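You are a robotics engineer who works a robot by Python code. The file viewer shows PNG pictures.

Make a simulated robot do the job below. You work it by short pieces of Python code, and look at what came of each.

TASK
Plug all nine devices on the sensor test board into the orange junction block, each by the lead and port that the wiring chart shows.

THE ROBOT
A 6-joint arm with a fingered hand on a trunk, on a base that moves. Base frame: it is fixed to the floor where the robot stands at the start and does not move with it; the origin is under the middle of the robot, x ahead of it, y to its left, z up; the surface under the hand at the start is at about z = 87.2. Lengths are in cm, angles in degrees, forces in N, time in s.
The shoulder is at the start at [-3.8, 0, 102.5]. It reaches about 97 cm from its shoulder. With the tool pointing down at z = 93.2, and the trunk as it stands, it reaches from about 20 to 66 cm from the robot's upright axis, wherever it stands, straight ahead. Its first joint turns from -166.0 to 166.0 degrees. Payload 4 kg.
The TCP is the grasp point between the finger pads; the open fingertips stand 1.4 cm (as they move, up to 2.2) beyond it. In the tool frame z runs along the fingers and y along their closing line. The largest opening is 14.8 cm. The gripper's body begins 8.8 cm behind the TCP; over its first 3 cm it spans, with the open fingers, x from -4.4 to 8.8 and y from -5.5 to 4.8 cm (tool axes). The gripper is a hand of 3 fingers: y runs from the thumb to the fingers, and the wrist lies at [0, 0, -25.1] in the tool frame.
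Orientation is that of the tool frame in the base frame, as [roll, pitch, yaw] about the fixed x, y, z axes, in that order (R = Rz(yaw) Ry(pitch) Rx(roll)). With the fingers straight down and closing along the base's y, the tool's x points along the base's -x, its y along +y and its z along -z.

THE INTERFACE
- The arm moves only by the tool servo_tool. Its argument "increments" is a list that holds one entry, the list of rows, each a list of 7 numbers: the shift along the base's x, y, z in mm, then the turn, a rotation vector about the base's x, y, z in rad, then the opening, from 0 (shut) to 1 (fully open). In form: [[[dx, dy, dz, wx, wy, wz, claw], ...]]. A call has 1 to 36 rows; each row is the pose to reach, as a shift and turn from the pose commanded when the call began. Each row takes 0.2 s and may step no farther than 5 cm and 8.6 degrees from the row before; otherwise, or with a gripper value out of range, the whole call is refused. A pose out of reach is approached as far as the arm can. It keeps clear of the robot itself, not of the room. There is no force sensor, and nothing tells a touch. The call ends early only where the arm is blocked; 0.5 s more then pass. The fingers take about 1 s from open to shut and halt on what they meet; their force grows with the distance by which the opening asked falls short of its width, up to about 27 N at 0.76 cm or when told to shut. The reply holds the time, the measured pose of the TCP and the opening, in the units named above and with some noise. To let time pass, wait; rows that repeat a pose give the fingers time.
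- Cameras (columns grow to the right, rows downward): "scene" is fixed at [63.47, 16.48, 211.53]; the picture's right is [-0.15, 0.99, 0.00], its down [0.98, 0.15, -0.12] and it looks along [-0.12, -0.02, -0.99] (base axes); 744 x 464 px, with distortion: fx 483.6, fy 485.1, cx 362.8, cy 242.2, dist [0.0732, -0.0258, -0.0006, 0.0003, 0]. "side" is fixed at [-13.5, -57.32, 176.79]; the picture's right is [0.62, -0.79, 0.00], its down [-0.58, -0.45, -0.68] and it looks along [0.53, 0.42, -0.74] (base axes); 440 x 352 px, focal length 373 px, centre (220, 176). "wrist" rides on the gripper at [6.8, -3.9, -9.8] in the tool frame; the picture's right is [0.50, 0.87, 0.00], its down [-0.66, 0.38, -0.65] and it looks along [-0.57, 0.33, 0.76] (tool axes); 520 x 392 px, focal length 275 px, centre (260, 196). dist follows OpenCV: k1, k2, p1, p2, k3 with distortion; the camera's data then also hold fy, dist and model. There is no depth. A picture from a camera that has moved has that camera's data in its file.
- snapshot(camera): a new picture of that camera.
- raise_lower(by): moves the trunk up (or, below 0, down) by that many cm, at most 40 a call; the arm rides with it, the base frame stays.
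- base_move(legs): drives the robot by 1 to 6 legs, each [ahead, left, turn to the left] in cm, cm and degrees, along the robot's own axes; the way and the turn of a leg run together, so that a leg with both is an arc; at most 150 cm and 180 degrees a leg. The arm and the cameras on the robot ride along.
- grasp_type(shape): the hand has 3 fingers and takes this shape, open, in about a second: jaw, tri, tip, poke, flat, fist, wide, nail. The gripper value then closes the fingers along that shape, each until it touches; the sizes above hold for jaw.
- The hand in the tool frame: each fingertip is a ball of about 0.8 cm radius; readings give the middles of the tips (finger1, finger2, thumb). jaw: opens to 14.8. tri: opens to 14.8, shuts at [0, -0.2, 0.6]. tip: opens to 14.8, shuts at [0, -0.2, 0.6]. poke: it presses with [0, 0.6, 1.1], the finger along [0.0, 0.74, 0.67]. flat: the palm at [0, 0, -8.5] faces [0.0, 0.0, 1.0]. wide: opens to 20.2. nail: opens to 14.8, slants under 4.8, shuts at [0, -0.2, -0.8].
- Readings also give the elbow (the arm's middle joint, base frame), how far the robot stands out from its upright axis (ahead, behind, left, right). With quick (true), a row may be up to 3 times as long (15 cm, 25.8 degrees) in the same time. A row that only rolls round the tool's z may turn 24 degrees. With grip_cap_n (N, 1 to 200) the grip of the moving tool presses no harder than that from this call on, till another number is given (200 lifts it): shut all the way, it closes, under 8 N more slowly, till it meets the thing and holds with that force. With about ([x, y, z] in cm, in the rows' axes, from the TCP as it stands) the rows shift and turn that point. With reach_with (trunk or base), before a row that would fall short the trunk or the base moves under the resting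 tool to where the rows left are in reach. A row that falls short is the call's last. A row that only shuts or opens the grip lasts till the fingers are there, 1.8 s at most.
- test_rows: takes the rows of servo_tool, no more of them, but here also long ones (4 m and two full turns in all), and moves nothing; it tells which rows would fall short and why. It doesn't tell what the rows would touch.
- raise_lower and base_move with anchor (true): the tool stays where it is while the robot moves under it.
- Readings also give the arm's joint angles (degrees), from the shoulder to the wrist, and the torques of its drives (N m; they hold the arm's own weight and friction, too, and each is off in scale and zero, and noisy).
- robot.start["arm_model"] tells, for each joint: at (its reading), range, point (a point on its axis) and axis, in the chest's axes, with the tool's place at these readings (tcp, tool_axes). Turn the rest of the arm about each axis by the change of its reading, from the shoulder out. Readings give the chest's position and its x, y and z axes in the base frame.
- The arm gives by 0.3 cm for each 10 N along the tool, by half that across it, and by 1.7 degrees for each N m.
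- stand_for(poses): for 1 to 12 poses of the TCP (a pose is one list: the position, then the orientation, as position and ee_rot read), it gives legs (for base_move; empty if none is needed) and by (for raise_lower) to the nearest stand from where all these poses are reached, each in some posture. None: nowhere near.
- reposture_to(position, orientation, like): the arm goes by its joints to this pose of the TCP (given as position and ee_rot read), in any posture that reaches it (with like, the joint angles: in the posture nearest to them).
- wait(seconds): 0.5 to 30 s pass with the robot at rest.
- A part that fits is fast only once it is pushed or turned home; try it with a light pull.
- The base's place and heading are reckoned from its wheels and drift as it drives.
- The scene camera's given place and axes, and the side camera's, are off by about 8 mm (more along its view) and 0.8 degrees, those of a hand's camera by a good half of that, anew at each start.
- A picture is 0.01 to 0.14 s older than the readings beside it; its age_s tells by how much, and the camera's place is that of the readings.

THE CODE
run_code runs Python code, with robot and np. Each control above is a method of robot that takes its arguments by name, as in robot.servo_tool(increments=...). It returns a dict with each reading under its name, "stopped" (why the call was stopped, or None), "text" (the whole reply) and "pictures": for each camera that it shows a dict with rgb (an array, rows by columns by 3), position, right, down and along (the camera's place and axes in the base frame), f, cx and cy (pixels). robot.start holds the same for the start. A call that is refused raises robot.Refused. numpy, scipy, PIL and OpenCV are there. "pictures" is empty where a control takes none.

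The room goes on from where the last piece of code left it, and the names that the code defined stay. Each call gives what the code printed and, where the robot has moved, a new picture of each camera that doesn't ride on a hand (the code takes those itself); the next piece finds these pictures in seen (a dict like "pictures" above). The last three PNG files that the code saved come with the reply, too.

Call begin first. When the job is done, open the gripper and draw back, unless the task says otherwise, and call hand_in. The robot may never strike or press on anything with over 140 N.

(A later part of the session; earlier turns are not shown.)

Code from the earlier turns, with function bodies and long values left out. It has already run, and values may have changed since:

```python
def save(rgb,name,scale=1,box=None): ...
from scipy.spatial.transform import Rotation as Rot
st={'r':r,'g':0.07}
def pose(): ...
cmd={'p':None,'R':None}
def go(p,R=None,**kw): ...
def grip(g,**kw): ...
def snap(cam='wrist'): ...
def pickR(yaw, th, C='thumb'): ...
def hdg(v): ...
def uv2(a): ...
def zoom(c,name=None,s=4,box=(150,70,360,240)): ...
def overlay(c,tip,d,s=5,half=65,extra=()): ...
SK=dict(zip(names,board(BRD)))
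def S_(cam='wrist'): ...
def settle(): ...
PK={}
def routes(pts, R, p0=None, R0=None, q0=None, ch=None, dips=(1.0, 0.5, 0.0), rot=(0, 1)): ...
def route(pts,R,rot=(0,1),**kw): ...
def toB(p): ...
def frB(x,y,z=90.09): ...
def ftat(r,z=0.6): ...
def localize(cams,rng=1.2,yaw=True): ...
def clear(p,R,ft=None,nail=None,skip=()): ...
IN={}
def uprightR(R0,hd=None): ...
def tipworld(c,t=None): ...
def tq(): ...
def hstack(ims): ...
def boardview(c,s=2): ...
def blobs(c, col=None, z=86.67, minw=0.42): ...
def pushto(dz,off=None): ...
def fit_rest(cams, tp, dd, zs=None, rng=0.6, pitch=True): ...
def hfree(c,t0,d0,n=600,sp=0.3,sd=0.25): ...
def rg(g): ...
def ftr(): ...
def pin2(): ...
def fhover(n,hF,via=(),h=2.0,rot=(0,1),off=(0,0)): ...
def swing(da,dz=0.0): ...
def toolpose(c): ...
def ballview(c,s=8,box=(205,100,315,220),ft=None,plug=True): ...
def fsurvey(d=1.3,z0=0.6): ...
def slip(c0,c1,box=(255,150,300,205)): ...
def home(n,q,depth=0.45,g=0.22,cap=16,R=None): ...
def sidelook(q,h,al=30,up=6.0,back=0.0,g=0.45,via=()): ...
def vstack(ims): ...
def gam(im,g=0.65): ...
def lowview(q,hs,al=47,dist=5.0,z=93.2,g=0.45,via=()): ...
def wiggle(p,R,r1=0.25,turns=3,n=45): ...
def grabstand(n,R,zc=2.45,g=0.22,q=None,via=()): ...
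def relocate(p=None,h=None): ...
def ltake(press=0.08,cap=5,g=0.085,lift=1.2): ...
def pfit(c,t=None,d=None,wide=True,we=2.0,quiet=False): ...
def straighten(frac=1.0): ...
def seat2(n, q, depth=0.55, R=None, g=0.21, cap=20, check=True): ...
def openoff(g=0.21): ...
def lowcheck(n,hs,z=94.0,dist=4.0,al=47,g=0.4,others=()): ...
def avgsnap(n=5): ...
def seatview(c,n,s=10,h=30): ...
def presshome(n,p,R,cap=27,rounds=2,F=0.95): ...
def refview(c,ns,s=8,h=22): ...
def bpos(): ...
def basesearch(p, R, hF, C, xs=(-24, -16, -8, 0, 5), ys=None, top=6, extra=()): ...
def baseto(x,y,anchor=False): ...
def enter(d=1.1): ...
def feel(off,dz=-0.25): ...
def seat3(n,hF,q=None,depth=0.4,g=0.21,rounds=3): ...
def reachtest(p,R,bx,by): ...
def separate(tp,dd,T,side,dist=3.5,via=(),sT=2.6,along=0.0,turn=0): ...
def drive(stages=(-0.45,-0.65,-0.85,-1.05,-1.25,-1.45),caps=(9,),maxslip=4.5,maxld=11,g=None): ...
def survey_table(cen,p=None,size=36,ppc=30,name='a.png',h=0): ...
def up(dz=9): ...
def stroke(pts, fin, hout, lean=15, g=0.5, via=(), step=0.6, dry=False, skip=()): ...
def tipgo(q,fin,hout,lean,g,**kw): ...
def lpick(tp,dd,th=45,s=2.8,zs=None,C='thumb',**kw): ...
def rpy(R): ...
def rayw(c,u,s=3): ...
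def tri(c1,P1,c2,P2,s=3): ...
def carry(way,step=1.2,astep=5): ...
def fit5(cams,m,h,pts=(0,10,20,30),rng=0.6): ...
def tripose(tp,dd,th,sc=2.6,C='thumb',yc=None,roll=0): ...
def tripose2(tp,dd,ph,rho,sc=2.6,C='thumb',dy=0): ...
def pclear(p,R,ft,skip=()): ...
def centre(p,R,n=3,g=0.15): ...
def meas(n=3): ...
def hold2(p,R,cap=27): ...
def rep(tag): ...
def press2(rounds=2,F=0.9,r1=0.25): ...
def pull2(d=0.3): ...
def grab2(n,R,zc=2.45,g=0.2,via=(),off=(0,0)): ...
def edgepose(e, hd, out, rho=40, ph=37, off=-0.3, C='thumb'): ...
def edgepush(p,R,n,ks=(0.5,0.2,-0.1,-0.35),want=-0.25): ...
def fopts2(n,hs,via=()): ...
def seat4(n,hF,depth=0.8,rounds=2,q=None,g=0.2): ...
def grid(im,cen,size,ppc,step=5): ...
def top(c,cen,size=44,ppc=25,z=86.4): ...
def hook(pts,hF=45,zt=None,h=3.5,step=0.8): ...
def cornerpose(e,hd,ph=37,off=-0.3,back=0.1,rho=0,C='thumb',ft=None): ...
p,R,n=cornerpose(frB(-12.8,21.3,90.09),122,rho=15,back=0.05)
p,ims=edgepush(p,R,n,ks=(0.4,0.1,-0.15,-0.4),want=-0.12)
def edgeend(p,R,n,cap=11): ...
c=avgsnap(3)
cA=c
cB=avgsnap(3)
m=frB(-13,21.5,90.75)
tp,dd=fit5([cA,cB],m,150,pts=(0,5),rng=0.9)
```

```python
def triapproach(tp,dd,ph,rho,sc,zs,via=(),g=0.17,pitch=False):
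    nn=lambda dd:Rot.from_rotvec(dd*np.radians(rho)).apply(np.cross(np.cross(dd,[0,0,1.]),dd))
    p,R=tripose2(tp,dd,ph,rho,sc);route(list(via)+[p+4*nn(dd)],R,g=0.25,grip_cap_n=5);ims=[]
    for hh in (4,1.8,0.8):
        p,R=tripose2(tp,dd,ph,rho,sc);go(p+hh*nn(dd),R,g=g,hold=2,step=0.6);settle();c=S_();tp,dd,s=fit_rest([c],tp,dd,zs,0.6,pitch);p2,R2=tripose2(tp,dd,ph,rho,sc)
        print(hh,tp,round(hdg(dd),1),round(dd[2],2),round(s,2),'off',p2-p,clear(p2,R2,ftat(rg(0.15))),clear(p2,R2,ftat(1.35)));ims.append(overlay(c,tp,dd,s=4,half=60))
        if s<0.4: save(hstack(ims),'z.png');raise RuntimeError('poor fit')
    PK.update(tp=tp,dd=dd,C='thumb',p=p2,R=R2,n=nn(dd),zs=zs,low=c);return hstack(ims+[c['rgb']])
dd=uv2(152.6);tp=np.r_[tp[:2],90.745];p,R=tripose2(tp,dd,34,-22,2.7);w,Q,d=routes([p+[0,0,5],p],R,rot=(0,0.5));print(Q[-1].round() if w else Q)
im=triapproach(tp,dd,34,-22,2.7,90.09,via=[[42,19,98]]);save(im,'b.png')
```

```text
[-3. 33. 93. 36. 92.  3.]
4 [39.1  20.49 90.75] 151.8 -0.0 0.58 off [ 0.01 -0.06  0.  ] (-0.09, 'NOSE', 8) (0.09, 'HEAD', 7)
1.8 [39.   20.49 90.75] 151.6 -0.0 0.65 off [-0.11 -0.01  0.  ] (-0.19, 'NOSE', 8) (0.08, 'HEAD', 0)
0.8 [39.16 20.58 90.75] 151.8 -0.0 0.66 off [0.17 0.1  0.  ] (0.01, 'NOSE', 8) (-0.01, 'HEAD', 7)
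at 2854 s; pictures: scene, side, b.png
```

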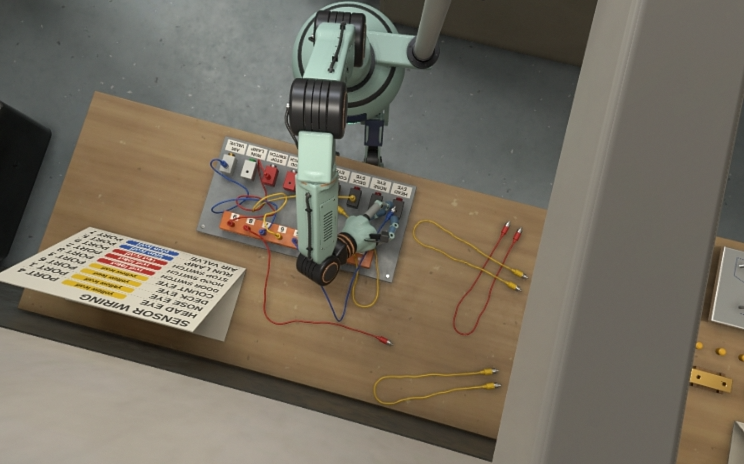

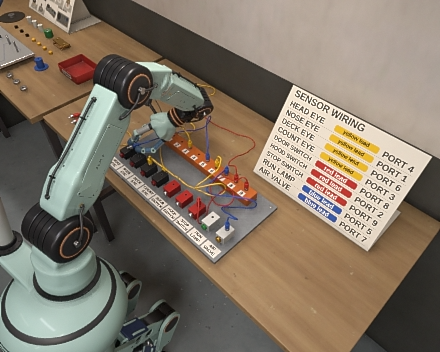

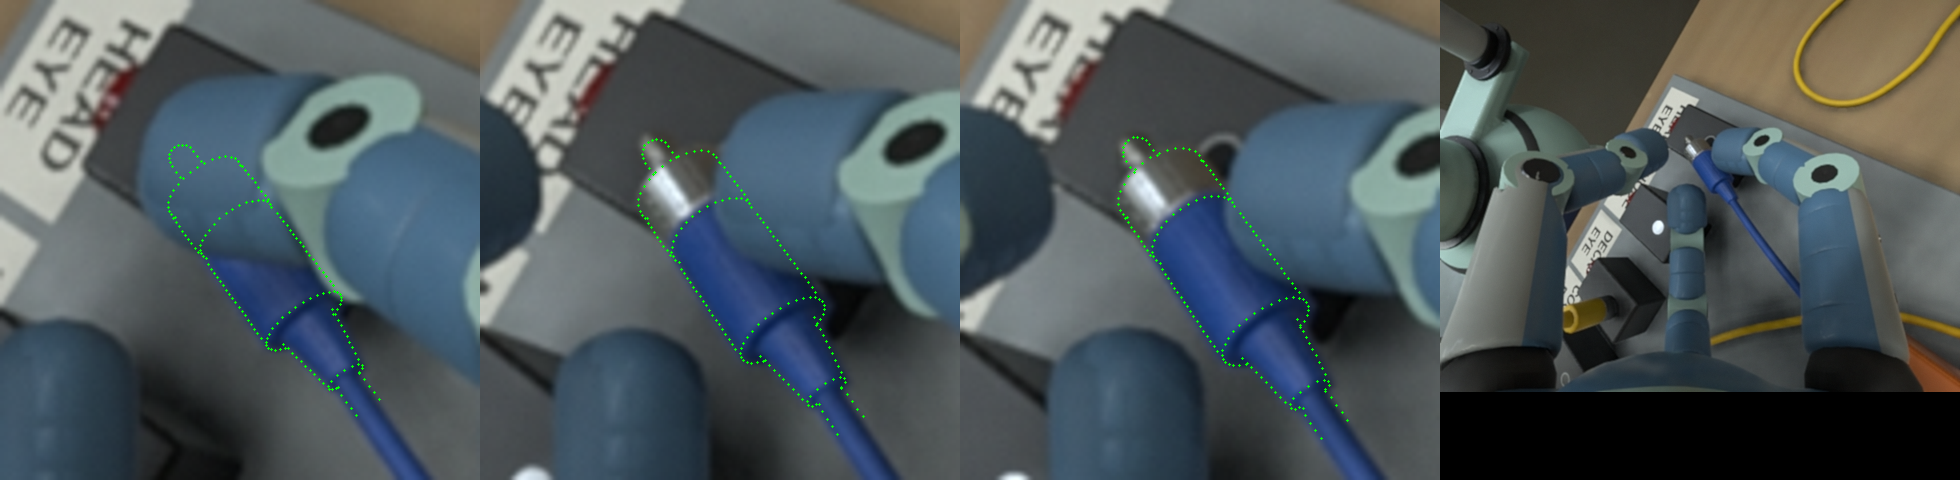

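```python
def triclose(g0=0.14,cap=4,k=0.0):
    p,R,n,tp,dd=[PK[x] for x in ('p','R','n','tp','dd')]
    go(p+0.6*n,R,g=g0,step=0.3,hold=1);t0=np.array(tq());go(p+k*n,R,step=0.2,hold=2);c0=S_();print('load',(np.array(tq())-t0).round(1),'err',pose()[0]-cmd['p'])
    grip(0.03,grip_cap_n=cap);c1=S_();i1=pfit(c1,R.T@(tp-pose()[0]),R.T@dd);print(st['r']['fingertips']);return hstack([gam(zoom(c0,s=4,box=(190,90,310,210))),gam(i1)])
save(triclose(),'b.png')
```

```text
load [-0.8  0.4] err [0.09 0.12 0.06]
fit [ 0.18 -1.34  2.91] s 3.09 off -0.48 skew 2 gap 2.64 F 1.41 phi 33 sc 0.56 [1.58 1.46 1.47]
[[1.37, 0.79, 0.62], [-1.27, 0.73, 0.57], [-0.03, -1.47, 0.57]]
at 2858 s; pictures: scene, side, b.png
```

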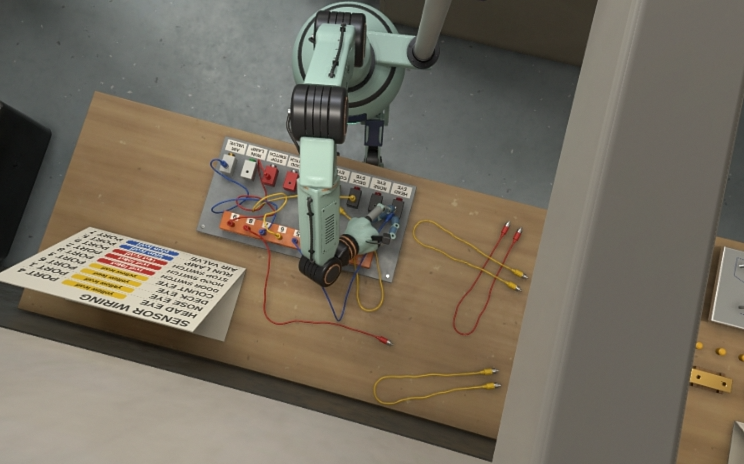

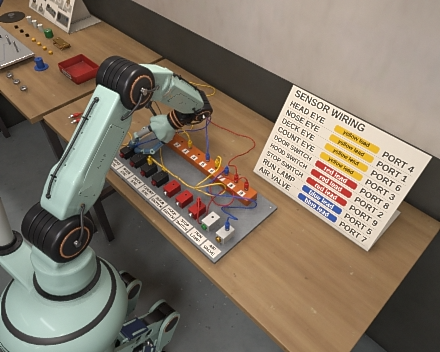

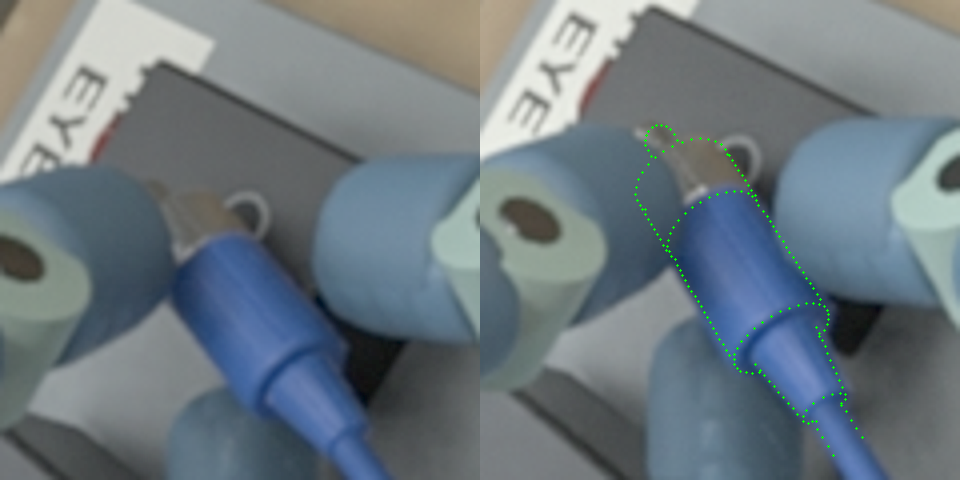

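```python
def triup(cap=11):
    p,R,n=PK['p'],PK['R'],PK['n'];grip(0,grip_cap_n=7);go(p+1.2*n,R,step=0.4,hold=1);c=S_();i1=pfit(c);grip(0,grip_cap_n=cap);go(p+1.2*n+[0,0,2],R,step=0.8,hold=1);c=S_();i2=pfit(c);print(st['r']['fingertips']);return hstack([gam(i1),gam(i2)])
save(triup(),'b.png');fopts2('RUN',(150,172,190,210,232,250,290),via=[[42,15,106],[38,-12,106]])
```

```text
fit [ 0.08 -0.91  3.15] s 3.06 off -0.46 skew -0 gap 2.44 F 1.28 phi 23 sc 0.51 [1.42 1.42 1.18]
fit [ 0.17 -0.87  3.04] s 2.92 off -0.44 skew 2 gap 2.36 F 1.20 phi 22 sc 0.62 [1.31 1.34 1.18]
[[1.13, 0.67, 0.47], [-1.23, 0.54, 0.51], [0.06, -1.18, 0.53]]
150 cam 86 (0.62, 'RUN') (1.97, 'AIR', 9) (1.23, 'AIR', 9) (-14, array([ 36., -16., 137.,   8.,  29., -11.]))
172 cam 108 (0.62, 'RUN') (1.49, 'STOP', 3) (1.07, 'STOP', 3) (8, array([ 44., -14., 136.,  30.,  34., -57.]))
190 cam 126 (0.62, 'RUN') (1.46, 'STOP', 3) (0.83, 'STOP', 3) (26, array([ 49., -11., 134.,  38.,  41., -85.]))
210 cam 146 (0.62, 'RUN') (1.98, 'STOP', 2) (1.3, 'STOP', 2) (46, array([  52.,   -7.,  129.,   39.,   50., -107.]))
232 cam 168 (0.62, 'RUN') (1.47, 'AIR', 17) (1.33, 'AIR', 17) (68, array([  53.,   -2.,  123.,   36.,   59., -126.]))
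250 cam -174 (0.62, 'RUN') (0.09, 'AIR', 18) (-0.18, 'AIR', 17) (86, array([  52.,    2.,  118.,   32.,   65., -139.]))
290 cam -134 (0.62, 'RUN') (1.13, 'AIR', 17) (1.0, 'AIR', 17) (126, array([  46.,    9.,  108.,   20.,   75., -166.]))
at 2861 s; pictures: scene, side, b.png
```

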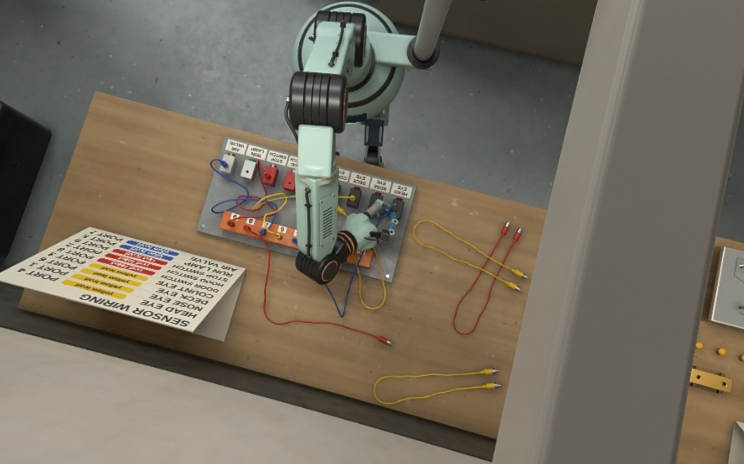

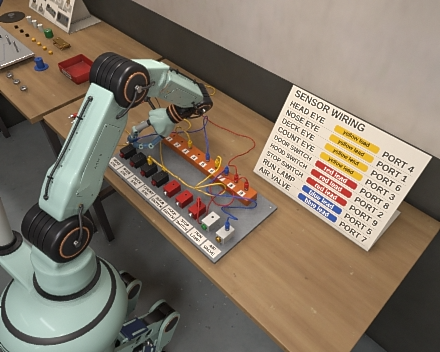

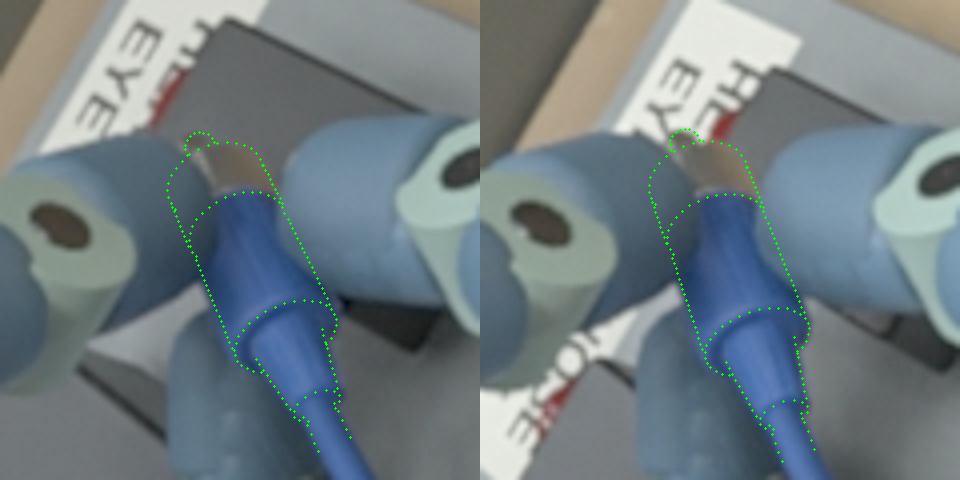

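```python
R1=pickR(170,10)
im=carry([(np.array([45,17,100.]),pickR(160,35)),(np.array([52,12,110.]),R1)],step=2,astep=6);save(im,'a.png');save(hstack([zoom(snap('side'),s=6,box=(130,70,290,230)),zoom(snap('scene'),s=4,box=(230,160,440,400))]),'b.png')
```

```text
None [-11.  15.  71.   1.  93.  21.] [(8.97, 'plug DECK'), (15.94, 'plug p3')]
fit [ 0.16 -0.87  3.03] s 2.92 off -0.42 skew 2 gap 2.36 F 1.22 phi 22 sc 0.51 [1.31 1.34 1.18]
fit [ 0.12 -0.89  3.02] s 2.90 off -0.44 skew 0 gap 2.44 F 1.20 phi 22 sc 0.66 [1.37 1.34 1.18]
at 2865 s; pictures: scene, side, a.png, b.png
```

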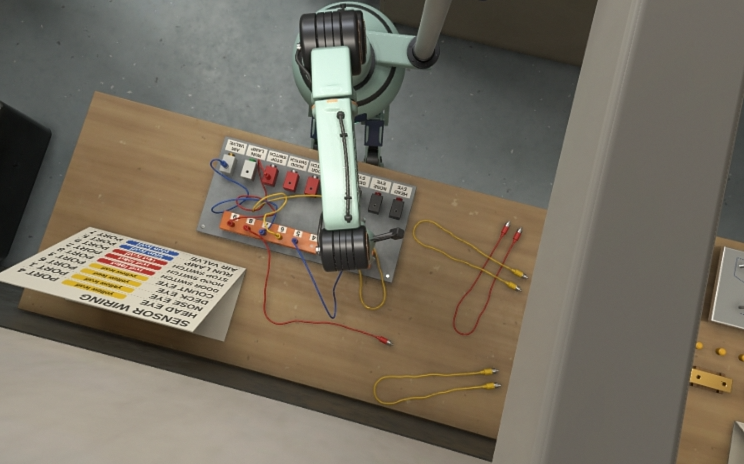

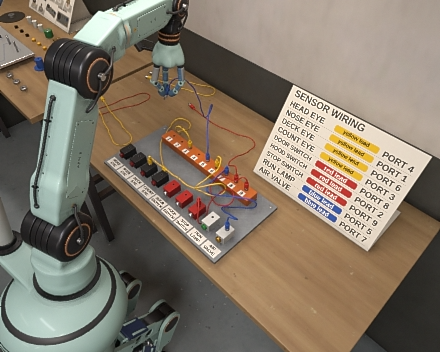

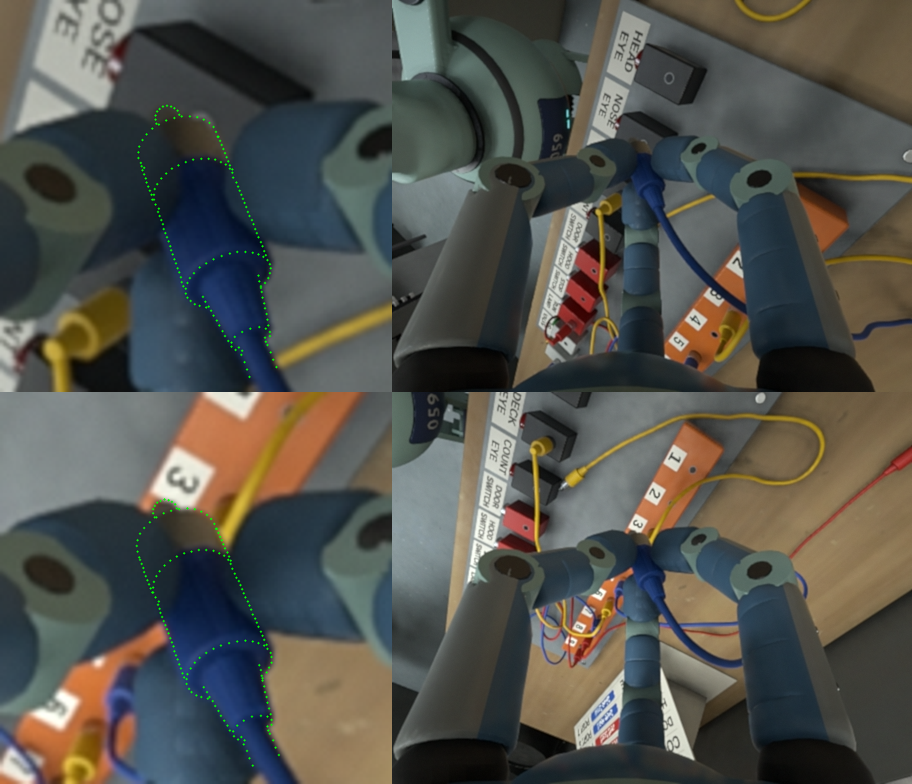

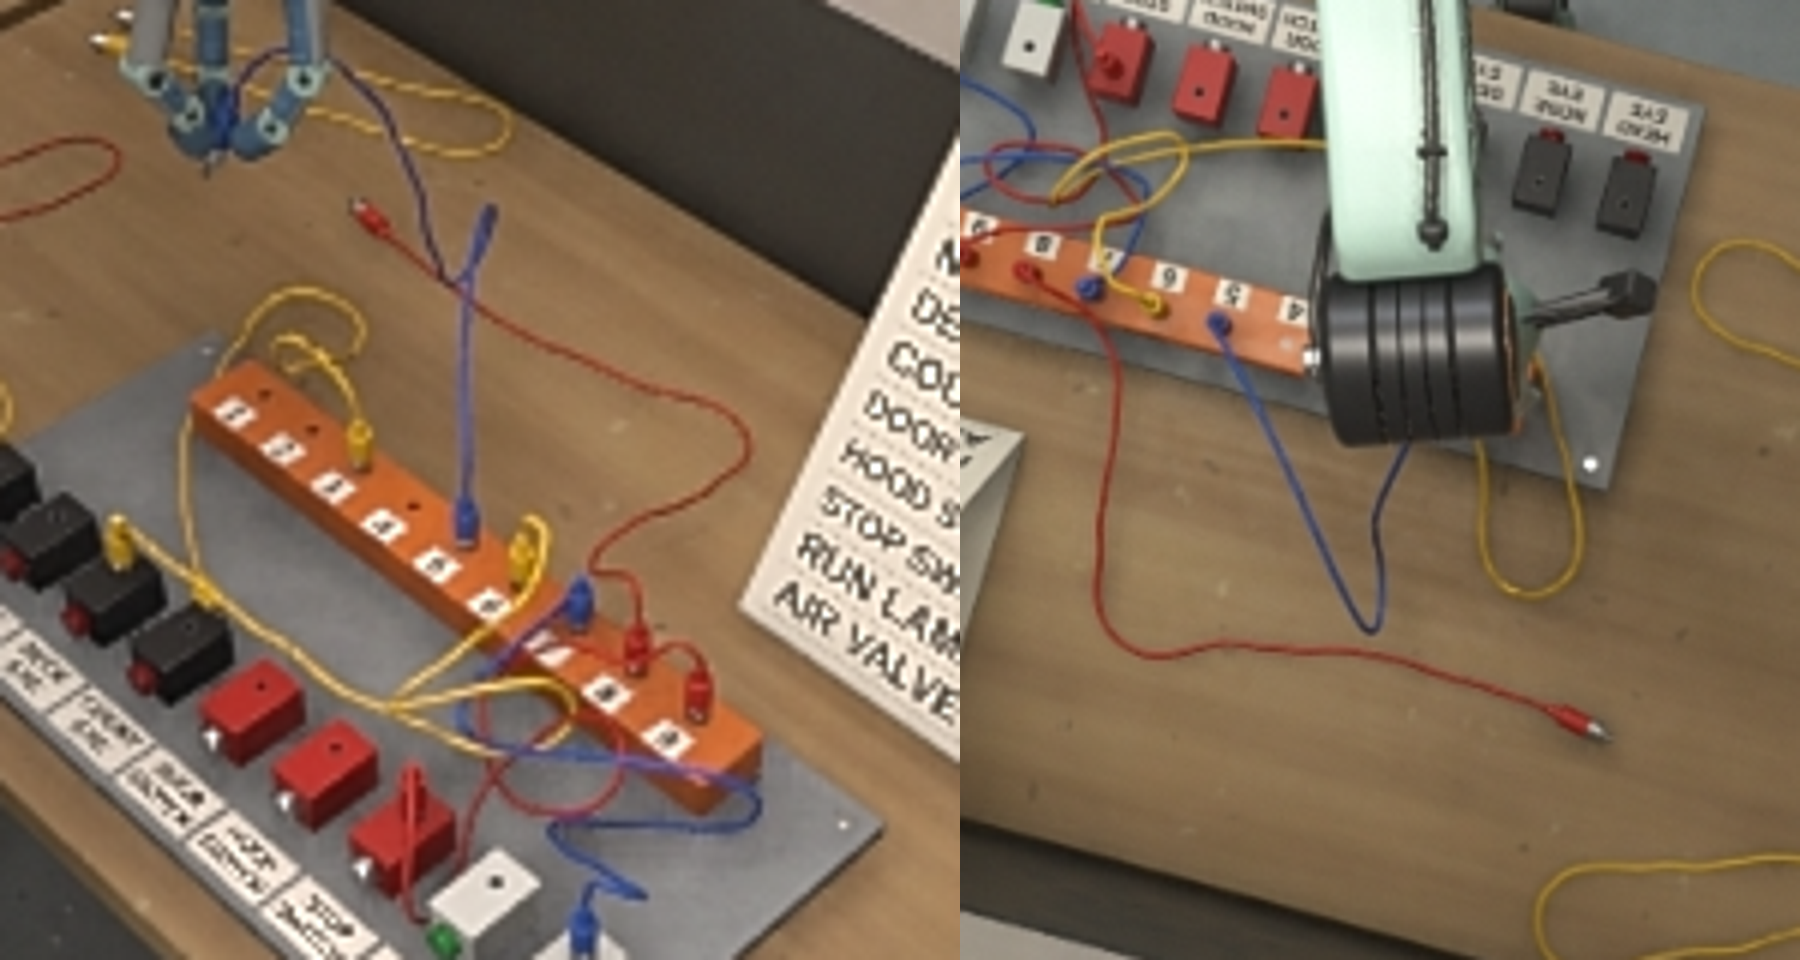

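```python
R2=uprightR(pickR(205,0))
im=carry([(np.array([51,-5,114.]),pickR(190,0)),(np.array([45,-20,112.]),pickR(205,-10)),(SK['RUN']+[0,0,11]-R2@PK['htp'],R2)],step=2,astep=6);save(im,'a.png');save(hstack([zoom(snap('side'),s=6,box=(130,90,290,250)),zoom(snap('scene'),s=4,box=(190,130,400,370))]),'b.png')
```

```text
None [ 54. -12. 122.  34.  61. -95.] [(19.09, 'plug p5'), (17.26, 'plug p9'), (9.88, 'plug AIR')]
fit [ 0.1  -0.88  3.  ] s 2.87 off -0.55 skew -1 gap 2.27 F 1.14 phi 20 sc 0.56 [1.37 1.23 1.18]
fit [ 0.06 -0.74  3.13] s 2.92 off -0.52 skew -2 gap 2.27 F 1.20 phi 18 sc 0.67 [1.37 1.23 1.18]
fit [ 0.1  -0.77  3.1 ] s 2.90 off -0.53 skew -1 gap 2.27 F 1.19 phi 18 sc 0.65 [1.37 1.23 1.18]
at 2872 s; pictures: scene, side, a.png, b.png
```

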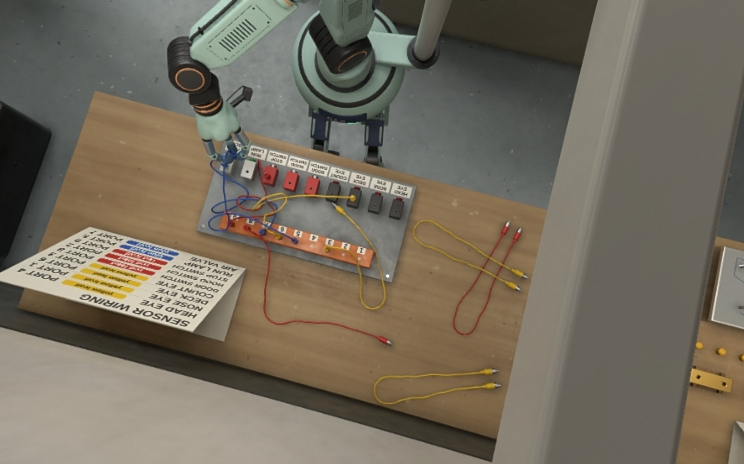

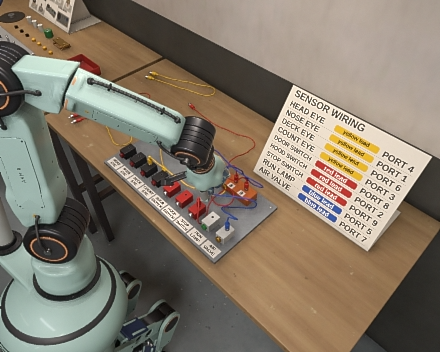

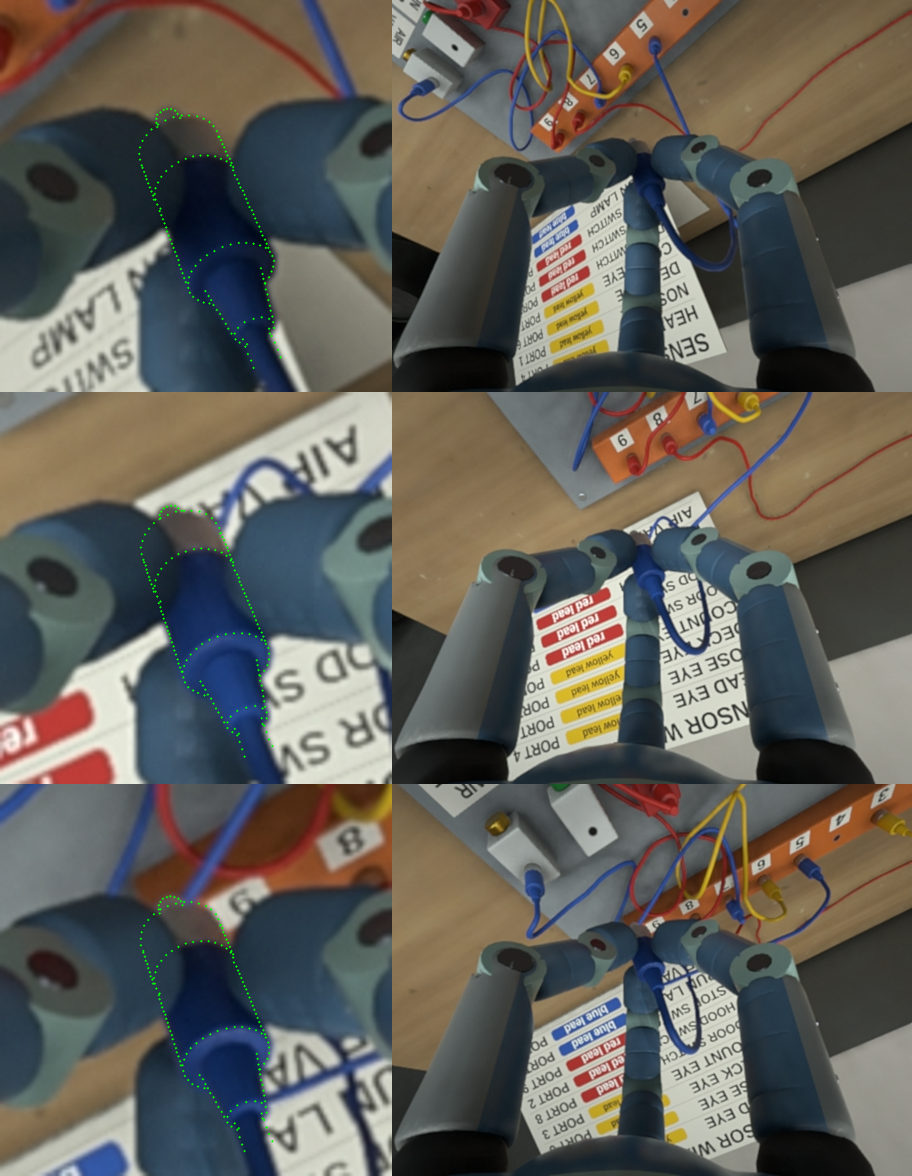

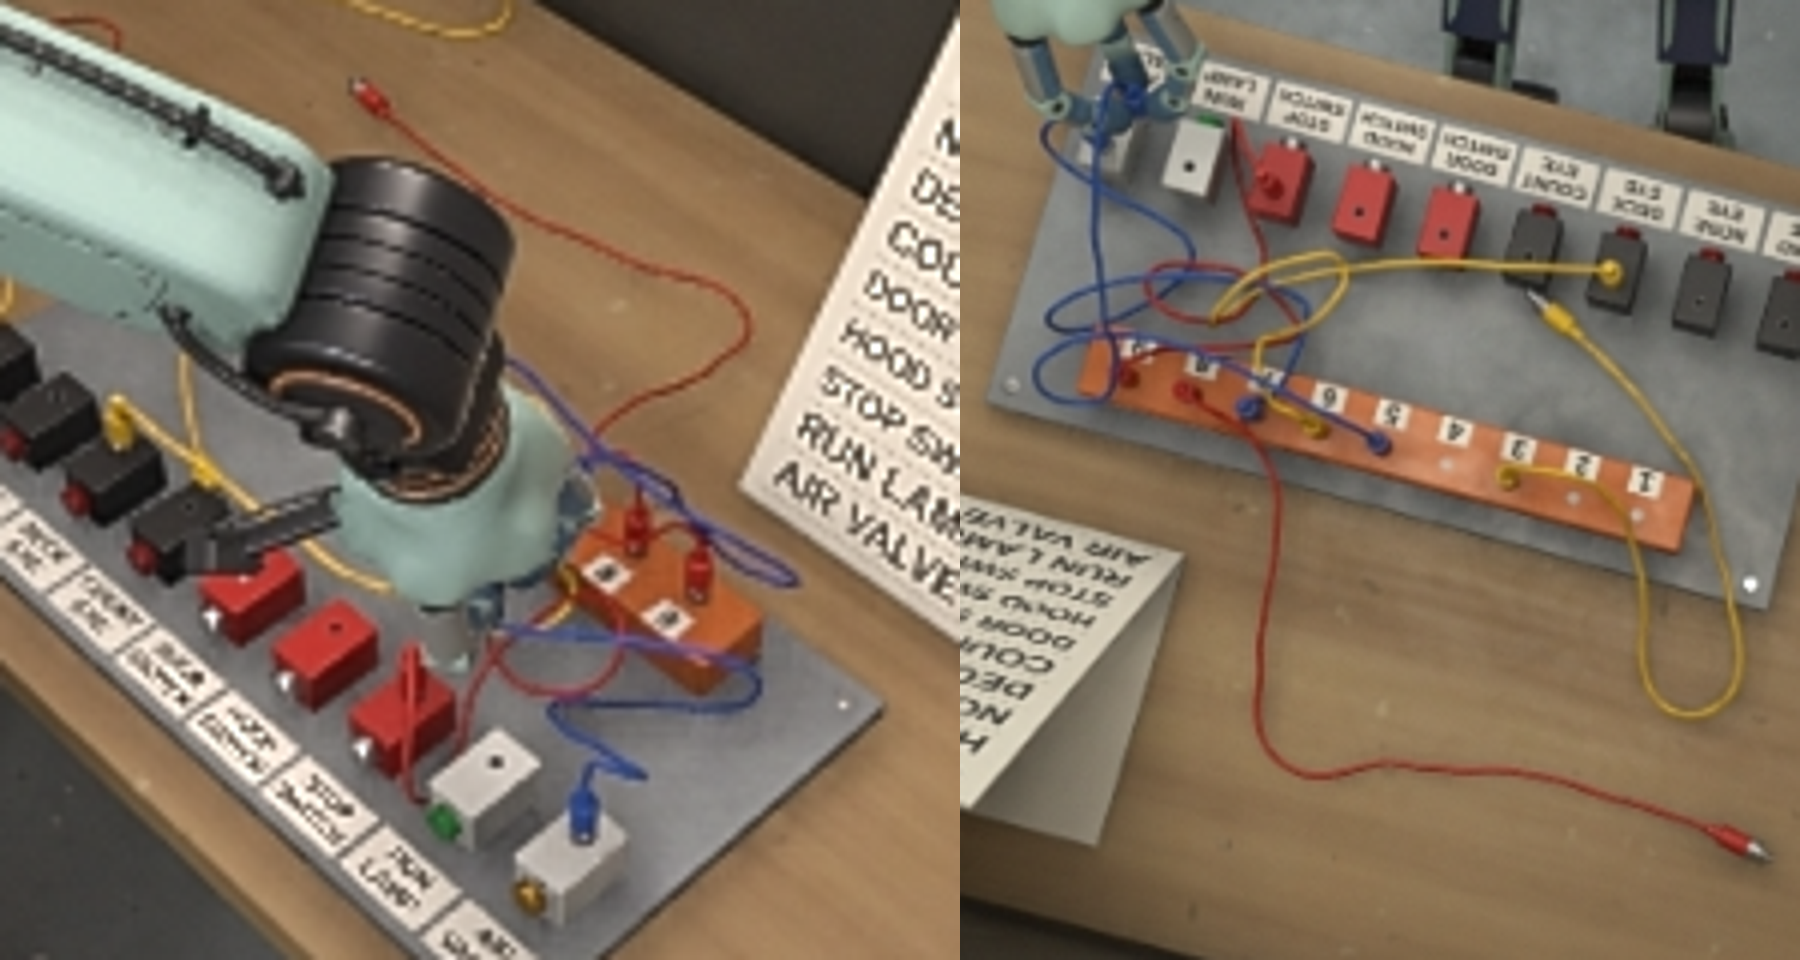

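```python
im=fhover('RUN',205,h=2.0);im2=enter(d=0.9);save(im,'a.png');save(im2,'b.png')
```

```text
fit [ 0.13 -0.79  3.1 ] s 2.92 off -0.53 skew -0 gap 2.27 F 1.18 phi 18 sc 0.61 [1.37 1.23 1.18]
board shift [ 0.12 -0.04] yaw 0.00 n 2 res med 0.02 max 0.02
socket [ 0.   -0.02  0.  ] 1.67
(1.02, 'RUN', 14)
[[0.13, -0.79, 3.1], [0.13, -0.79, 3.1], [0.13, -0.79, 3.11]] s 2.92 off -0.53 skew -0 gap 2.27 F 1.18 phi 18
touch 0.47:0.8 0.34:0.3 0.21:0.3 0.08:0.6 -0.05:1.5 -0.18:1.9 pose z -0.07
fit [ 0.06 -0.49  3.07] s 2.80 off -0.51 skew -2 gap 2.11 F 1.27 phi 14 sc 0.51 [1.28 1.23 1.14]
zc -0.06 tip-q [ 1.15 -0.19] expected [ 0.84 -0.31] ring 1.34 [-0.04  0.05] tip z by fit 0.13
dz -0.10 depth 0.11 load 3.6 by load -0.01 [-0.14 -0.03]
dz -0.25 depth 0.27 load 5.1 by load 0.10 [-0.11 -0.01]
fit [-0.03 -0.43  3.13] s 2.84 off -0.53 skew -0 gap 2.24 F 1.18 phi 11 sc 0.48 [1.34 1.23 1.12]
[5.4 6.8] tip [ 0.05 -0.09 -0.21]
at 2889 s; pictures: scene, side, a.png, b.png
```

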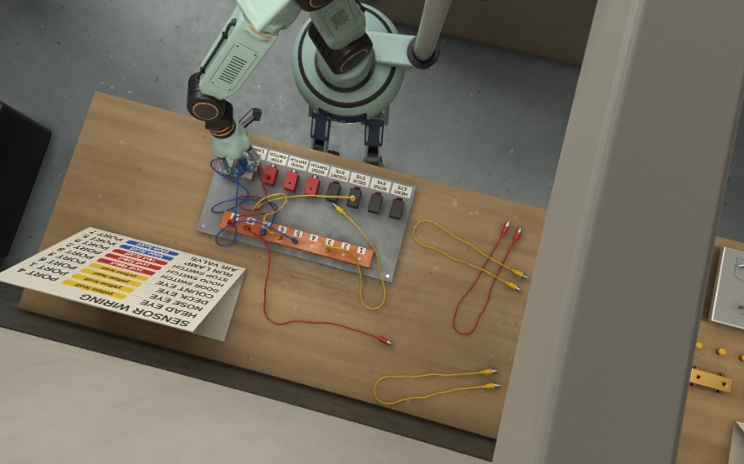

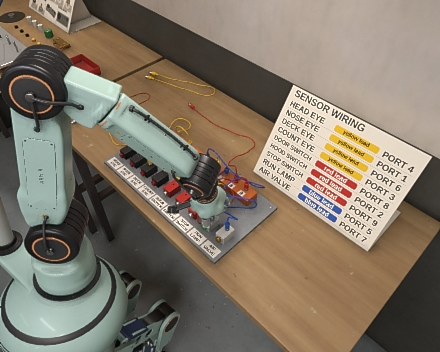

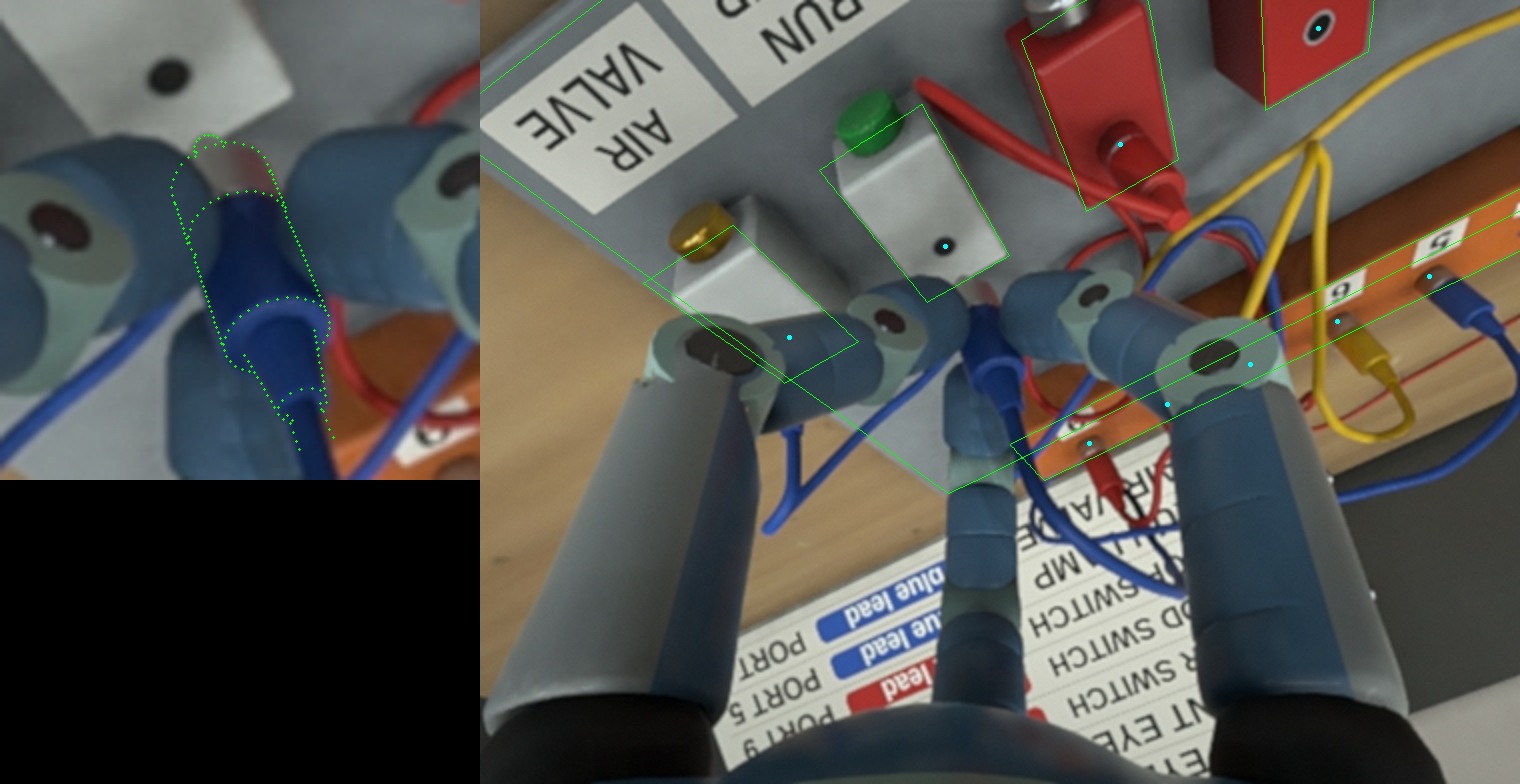

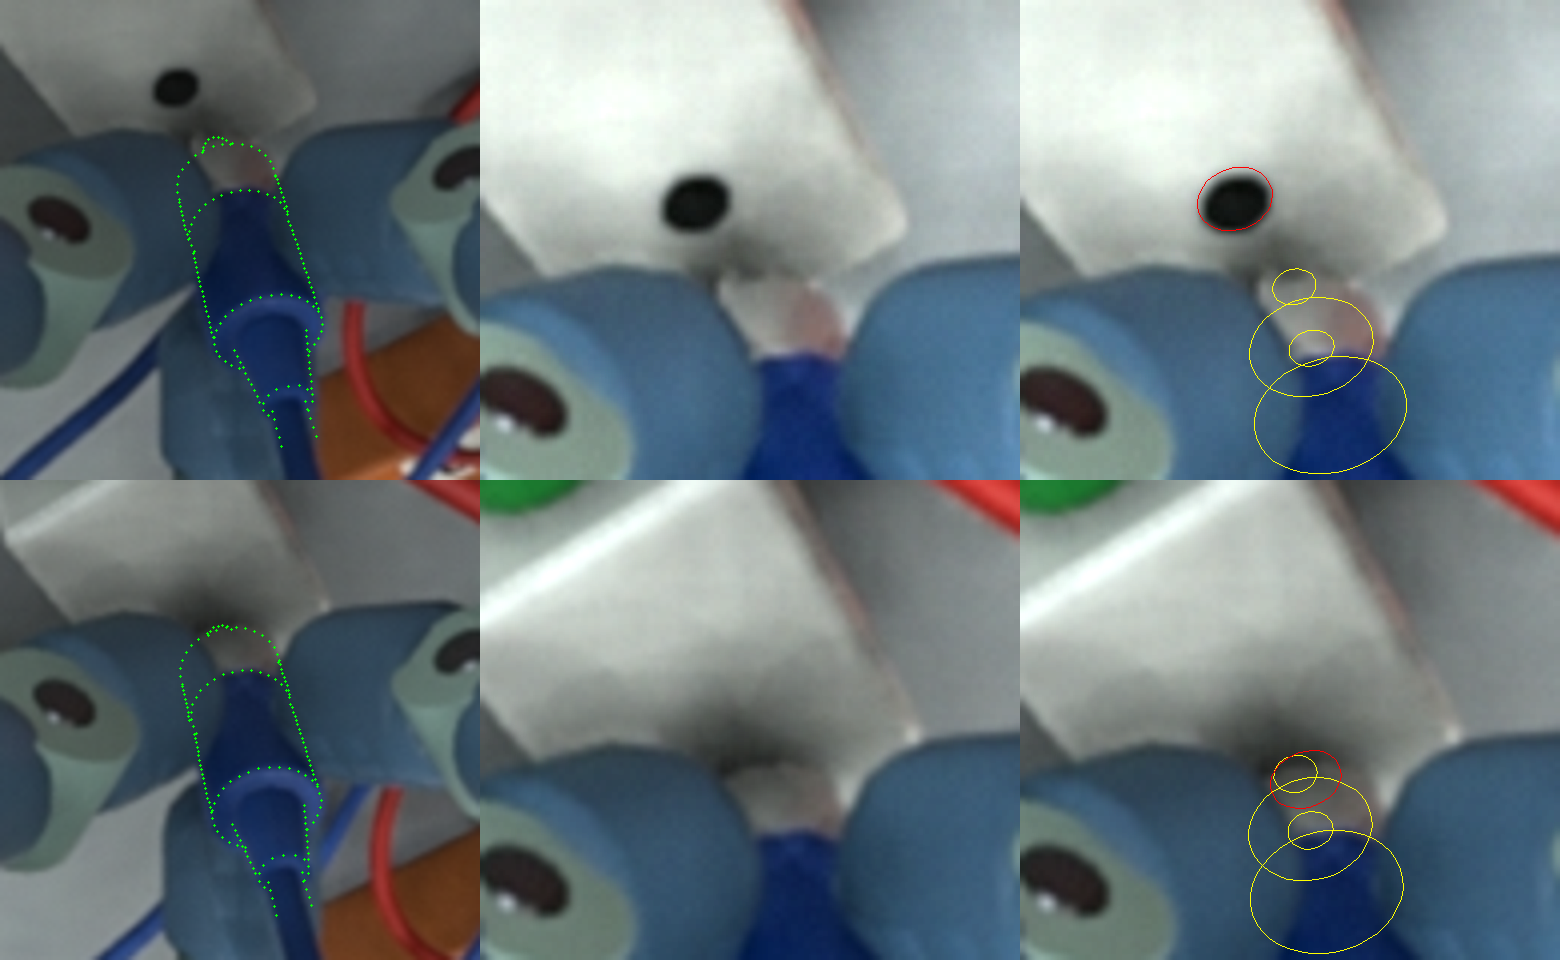

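```python
cA=avgsnap(3);ims=[gam(zoom(cA,s=6,box=(205,100,295,190)))]
for dz in (-0.45,-0.62):
    d,ld=pushto(dz);c=avgsnap(3);pfit(c);print(tipworld(c)-IN['qs'],slip(cA,c));ims.append(gam(zoom(c,s=6,box=(205,100,295,190))))
    if ld>9.5: break
save(hstack(ims),'b.png')
```

```text
dz -0.45 depth 0.32 load 7.3 by load 0.23 [-0.14 -0.03]
fit [-0.03 -0.39  3.1 ] s 2.80 off -0.51 skew -1 gap 2.24 F 1.23 phi 11 sc 0.48 [1.34 1.23 1.13]
[ 0.02 -0.15 -0.2 ] [0.4 0.4]
dz -0.62 depth 0.21 load 10.4 by load 0.31 [-0.19 -0.05]
fit [ 0.   -0.39  3.07] s 2.77 off -0.52 skew 0 gap 2.24 F 1.22 phi 11 sc 0.45 [1.34 1.23 1.13]
[-0.01  0.05 -0.3 ] [0.8 0.6]
at 2890 s; pictures: scene, side, b.png
```

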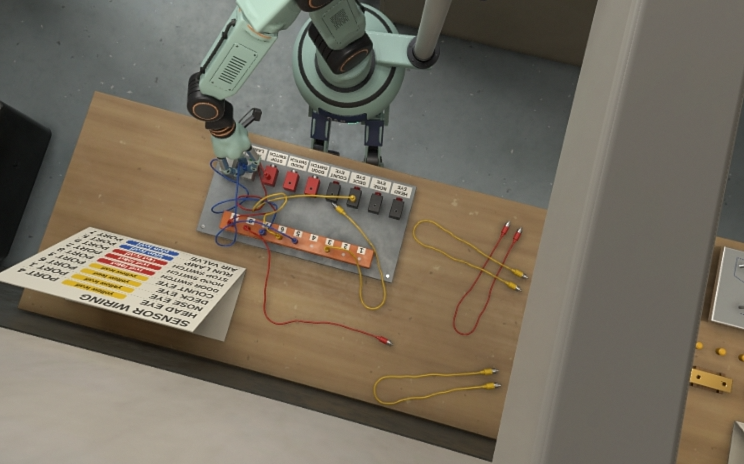

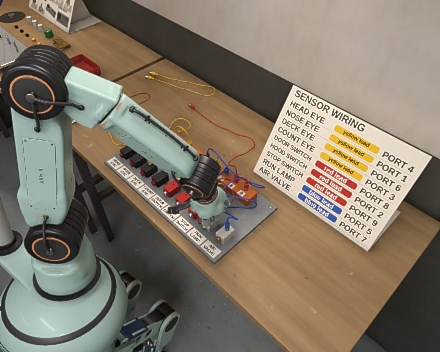

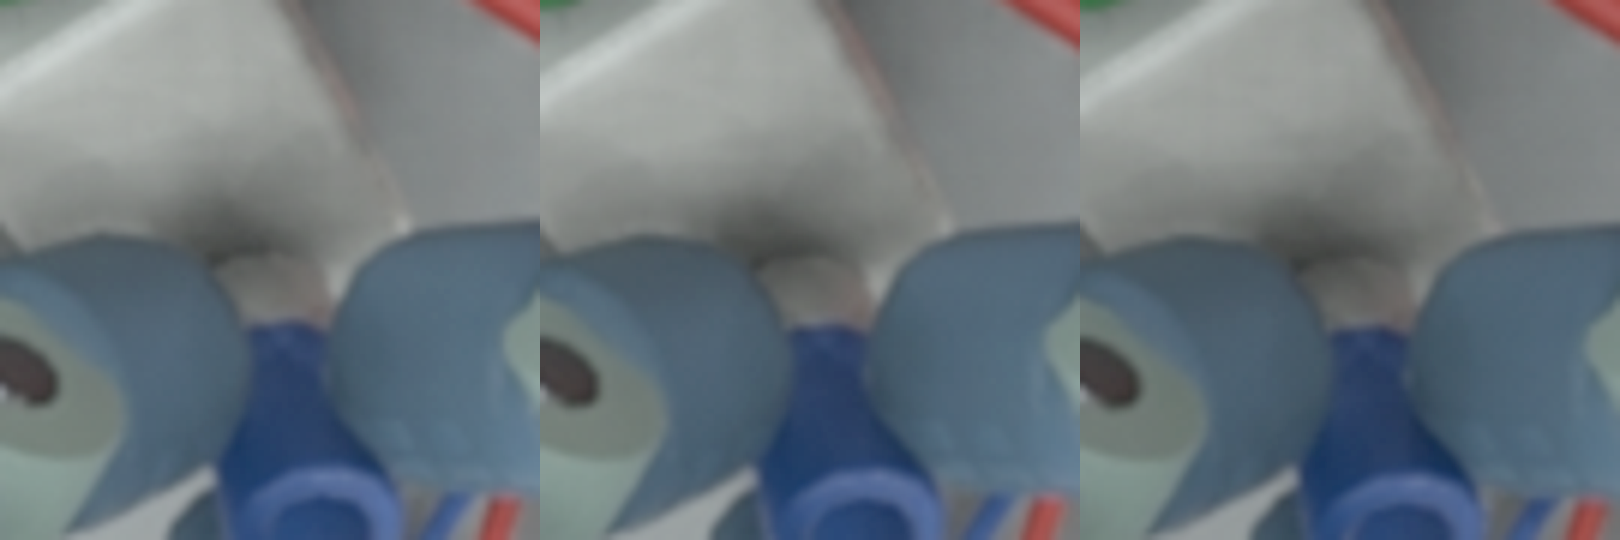

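```python
pushto(-0.45);straighten();IN['t0']=IN['t0'];d,ld=pushto(-0.5);wiggle(cmd['p'].copy(),cmd['R'],r1=0.2,turns=2,n=24);d,ld=pushto(-0.5);c=avgsnap(3);i0=pfit(c);print(tipworld(c)-IN['qs'])
ims=[gam(zoom(c,s=6,box=(205,100,295,190)))]
for dz in (-0.7,-0.9):
    d,ld=pushto(dz);c=avgsnap(3);pfit(c);print(tipworld(c)-IN['qs']);ims.append(gam(zoom(c,s=6,box=(205,100,295,190))))
    if ld>11: break
save(hstack(ims),'b.png')
```

```text
dz -0.45 depth 0.26 load 8.0 by load 0.21 [-0.   -0.05]
straighten 8.2 deg
dz -0.50 depth 0.33 load 3.1 by load 0.41 [-0.12  0.05]
dz -0.50 depth 0.37 load 3.4 by load 0.40 [-0.08  0.03]
fit [-0.09 -0.44  3.14] s 2.88 off -0.59 skew 0 gap 2.26 F 1.20 phi 10 sc 0.45 [1.34 1.26 1.2 ]
[ 0.07 -0.21 -0.38]
dz -0.70 depth 0.46 load 7.5 by load 0.47 [-0.13  0.05]
fit [-0.07 -0.41  3.1 ] s 2.83 off -0.58 skew 1 gap 2.26 F 1.19 phi 10 sc 0.45 [1.34 1.26 1.16]
[ 0.03 -0.06 -0.41]
dz -0.90 depth 0.50 load 10.1 by load 0.60 [-0.13 -0.01]
fit [-0.07 -0.41  3.08] s 2.87 off -0.56 skew -1 gap 2.22 F 1.20 phi 10 sc 0.45 [1.31 1.26 1.16]
[-0.03  0.03 -0.43]
at 2902 s; pictures: scene, side, b.png
```

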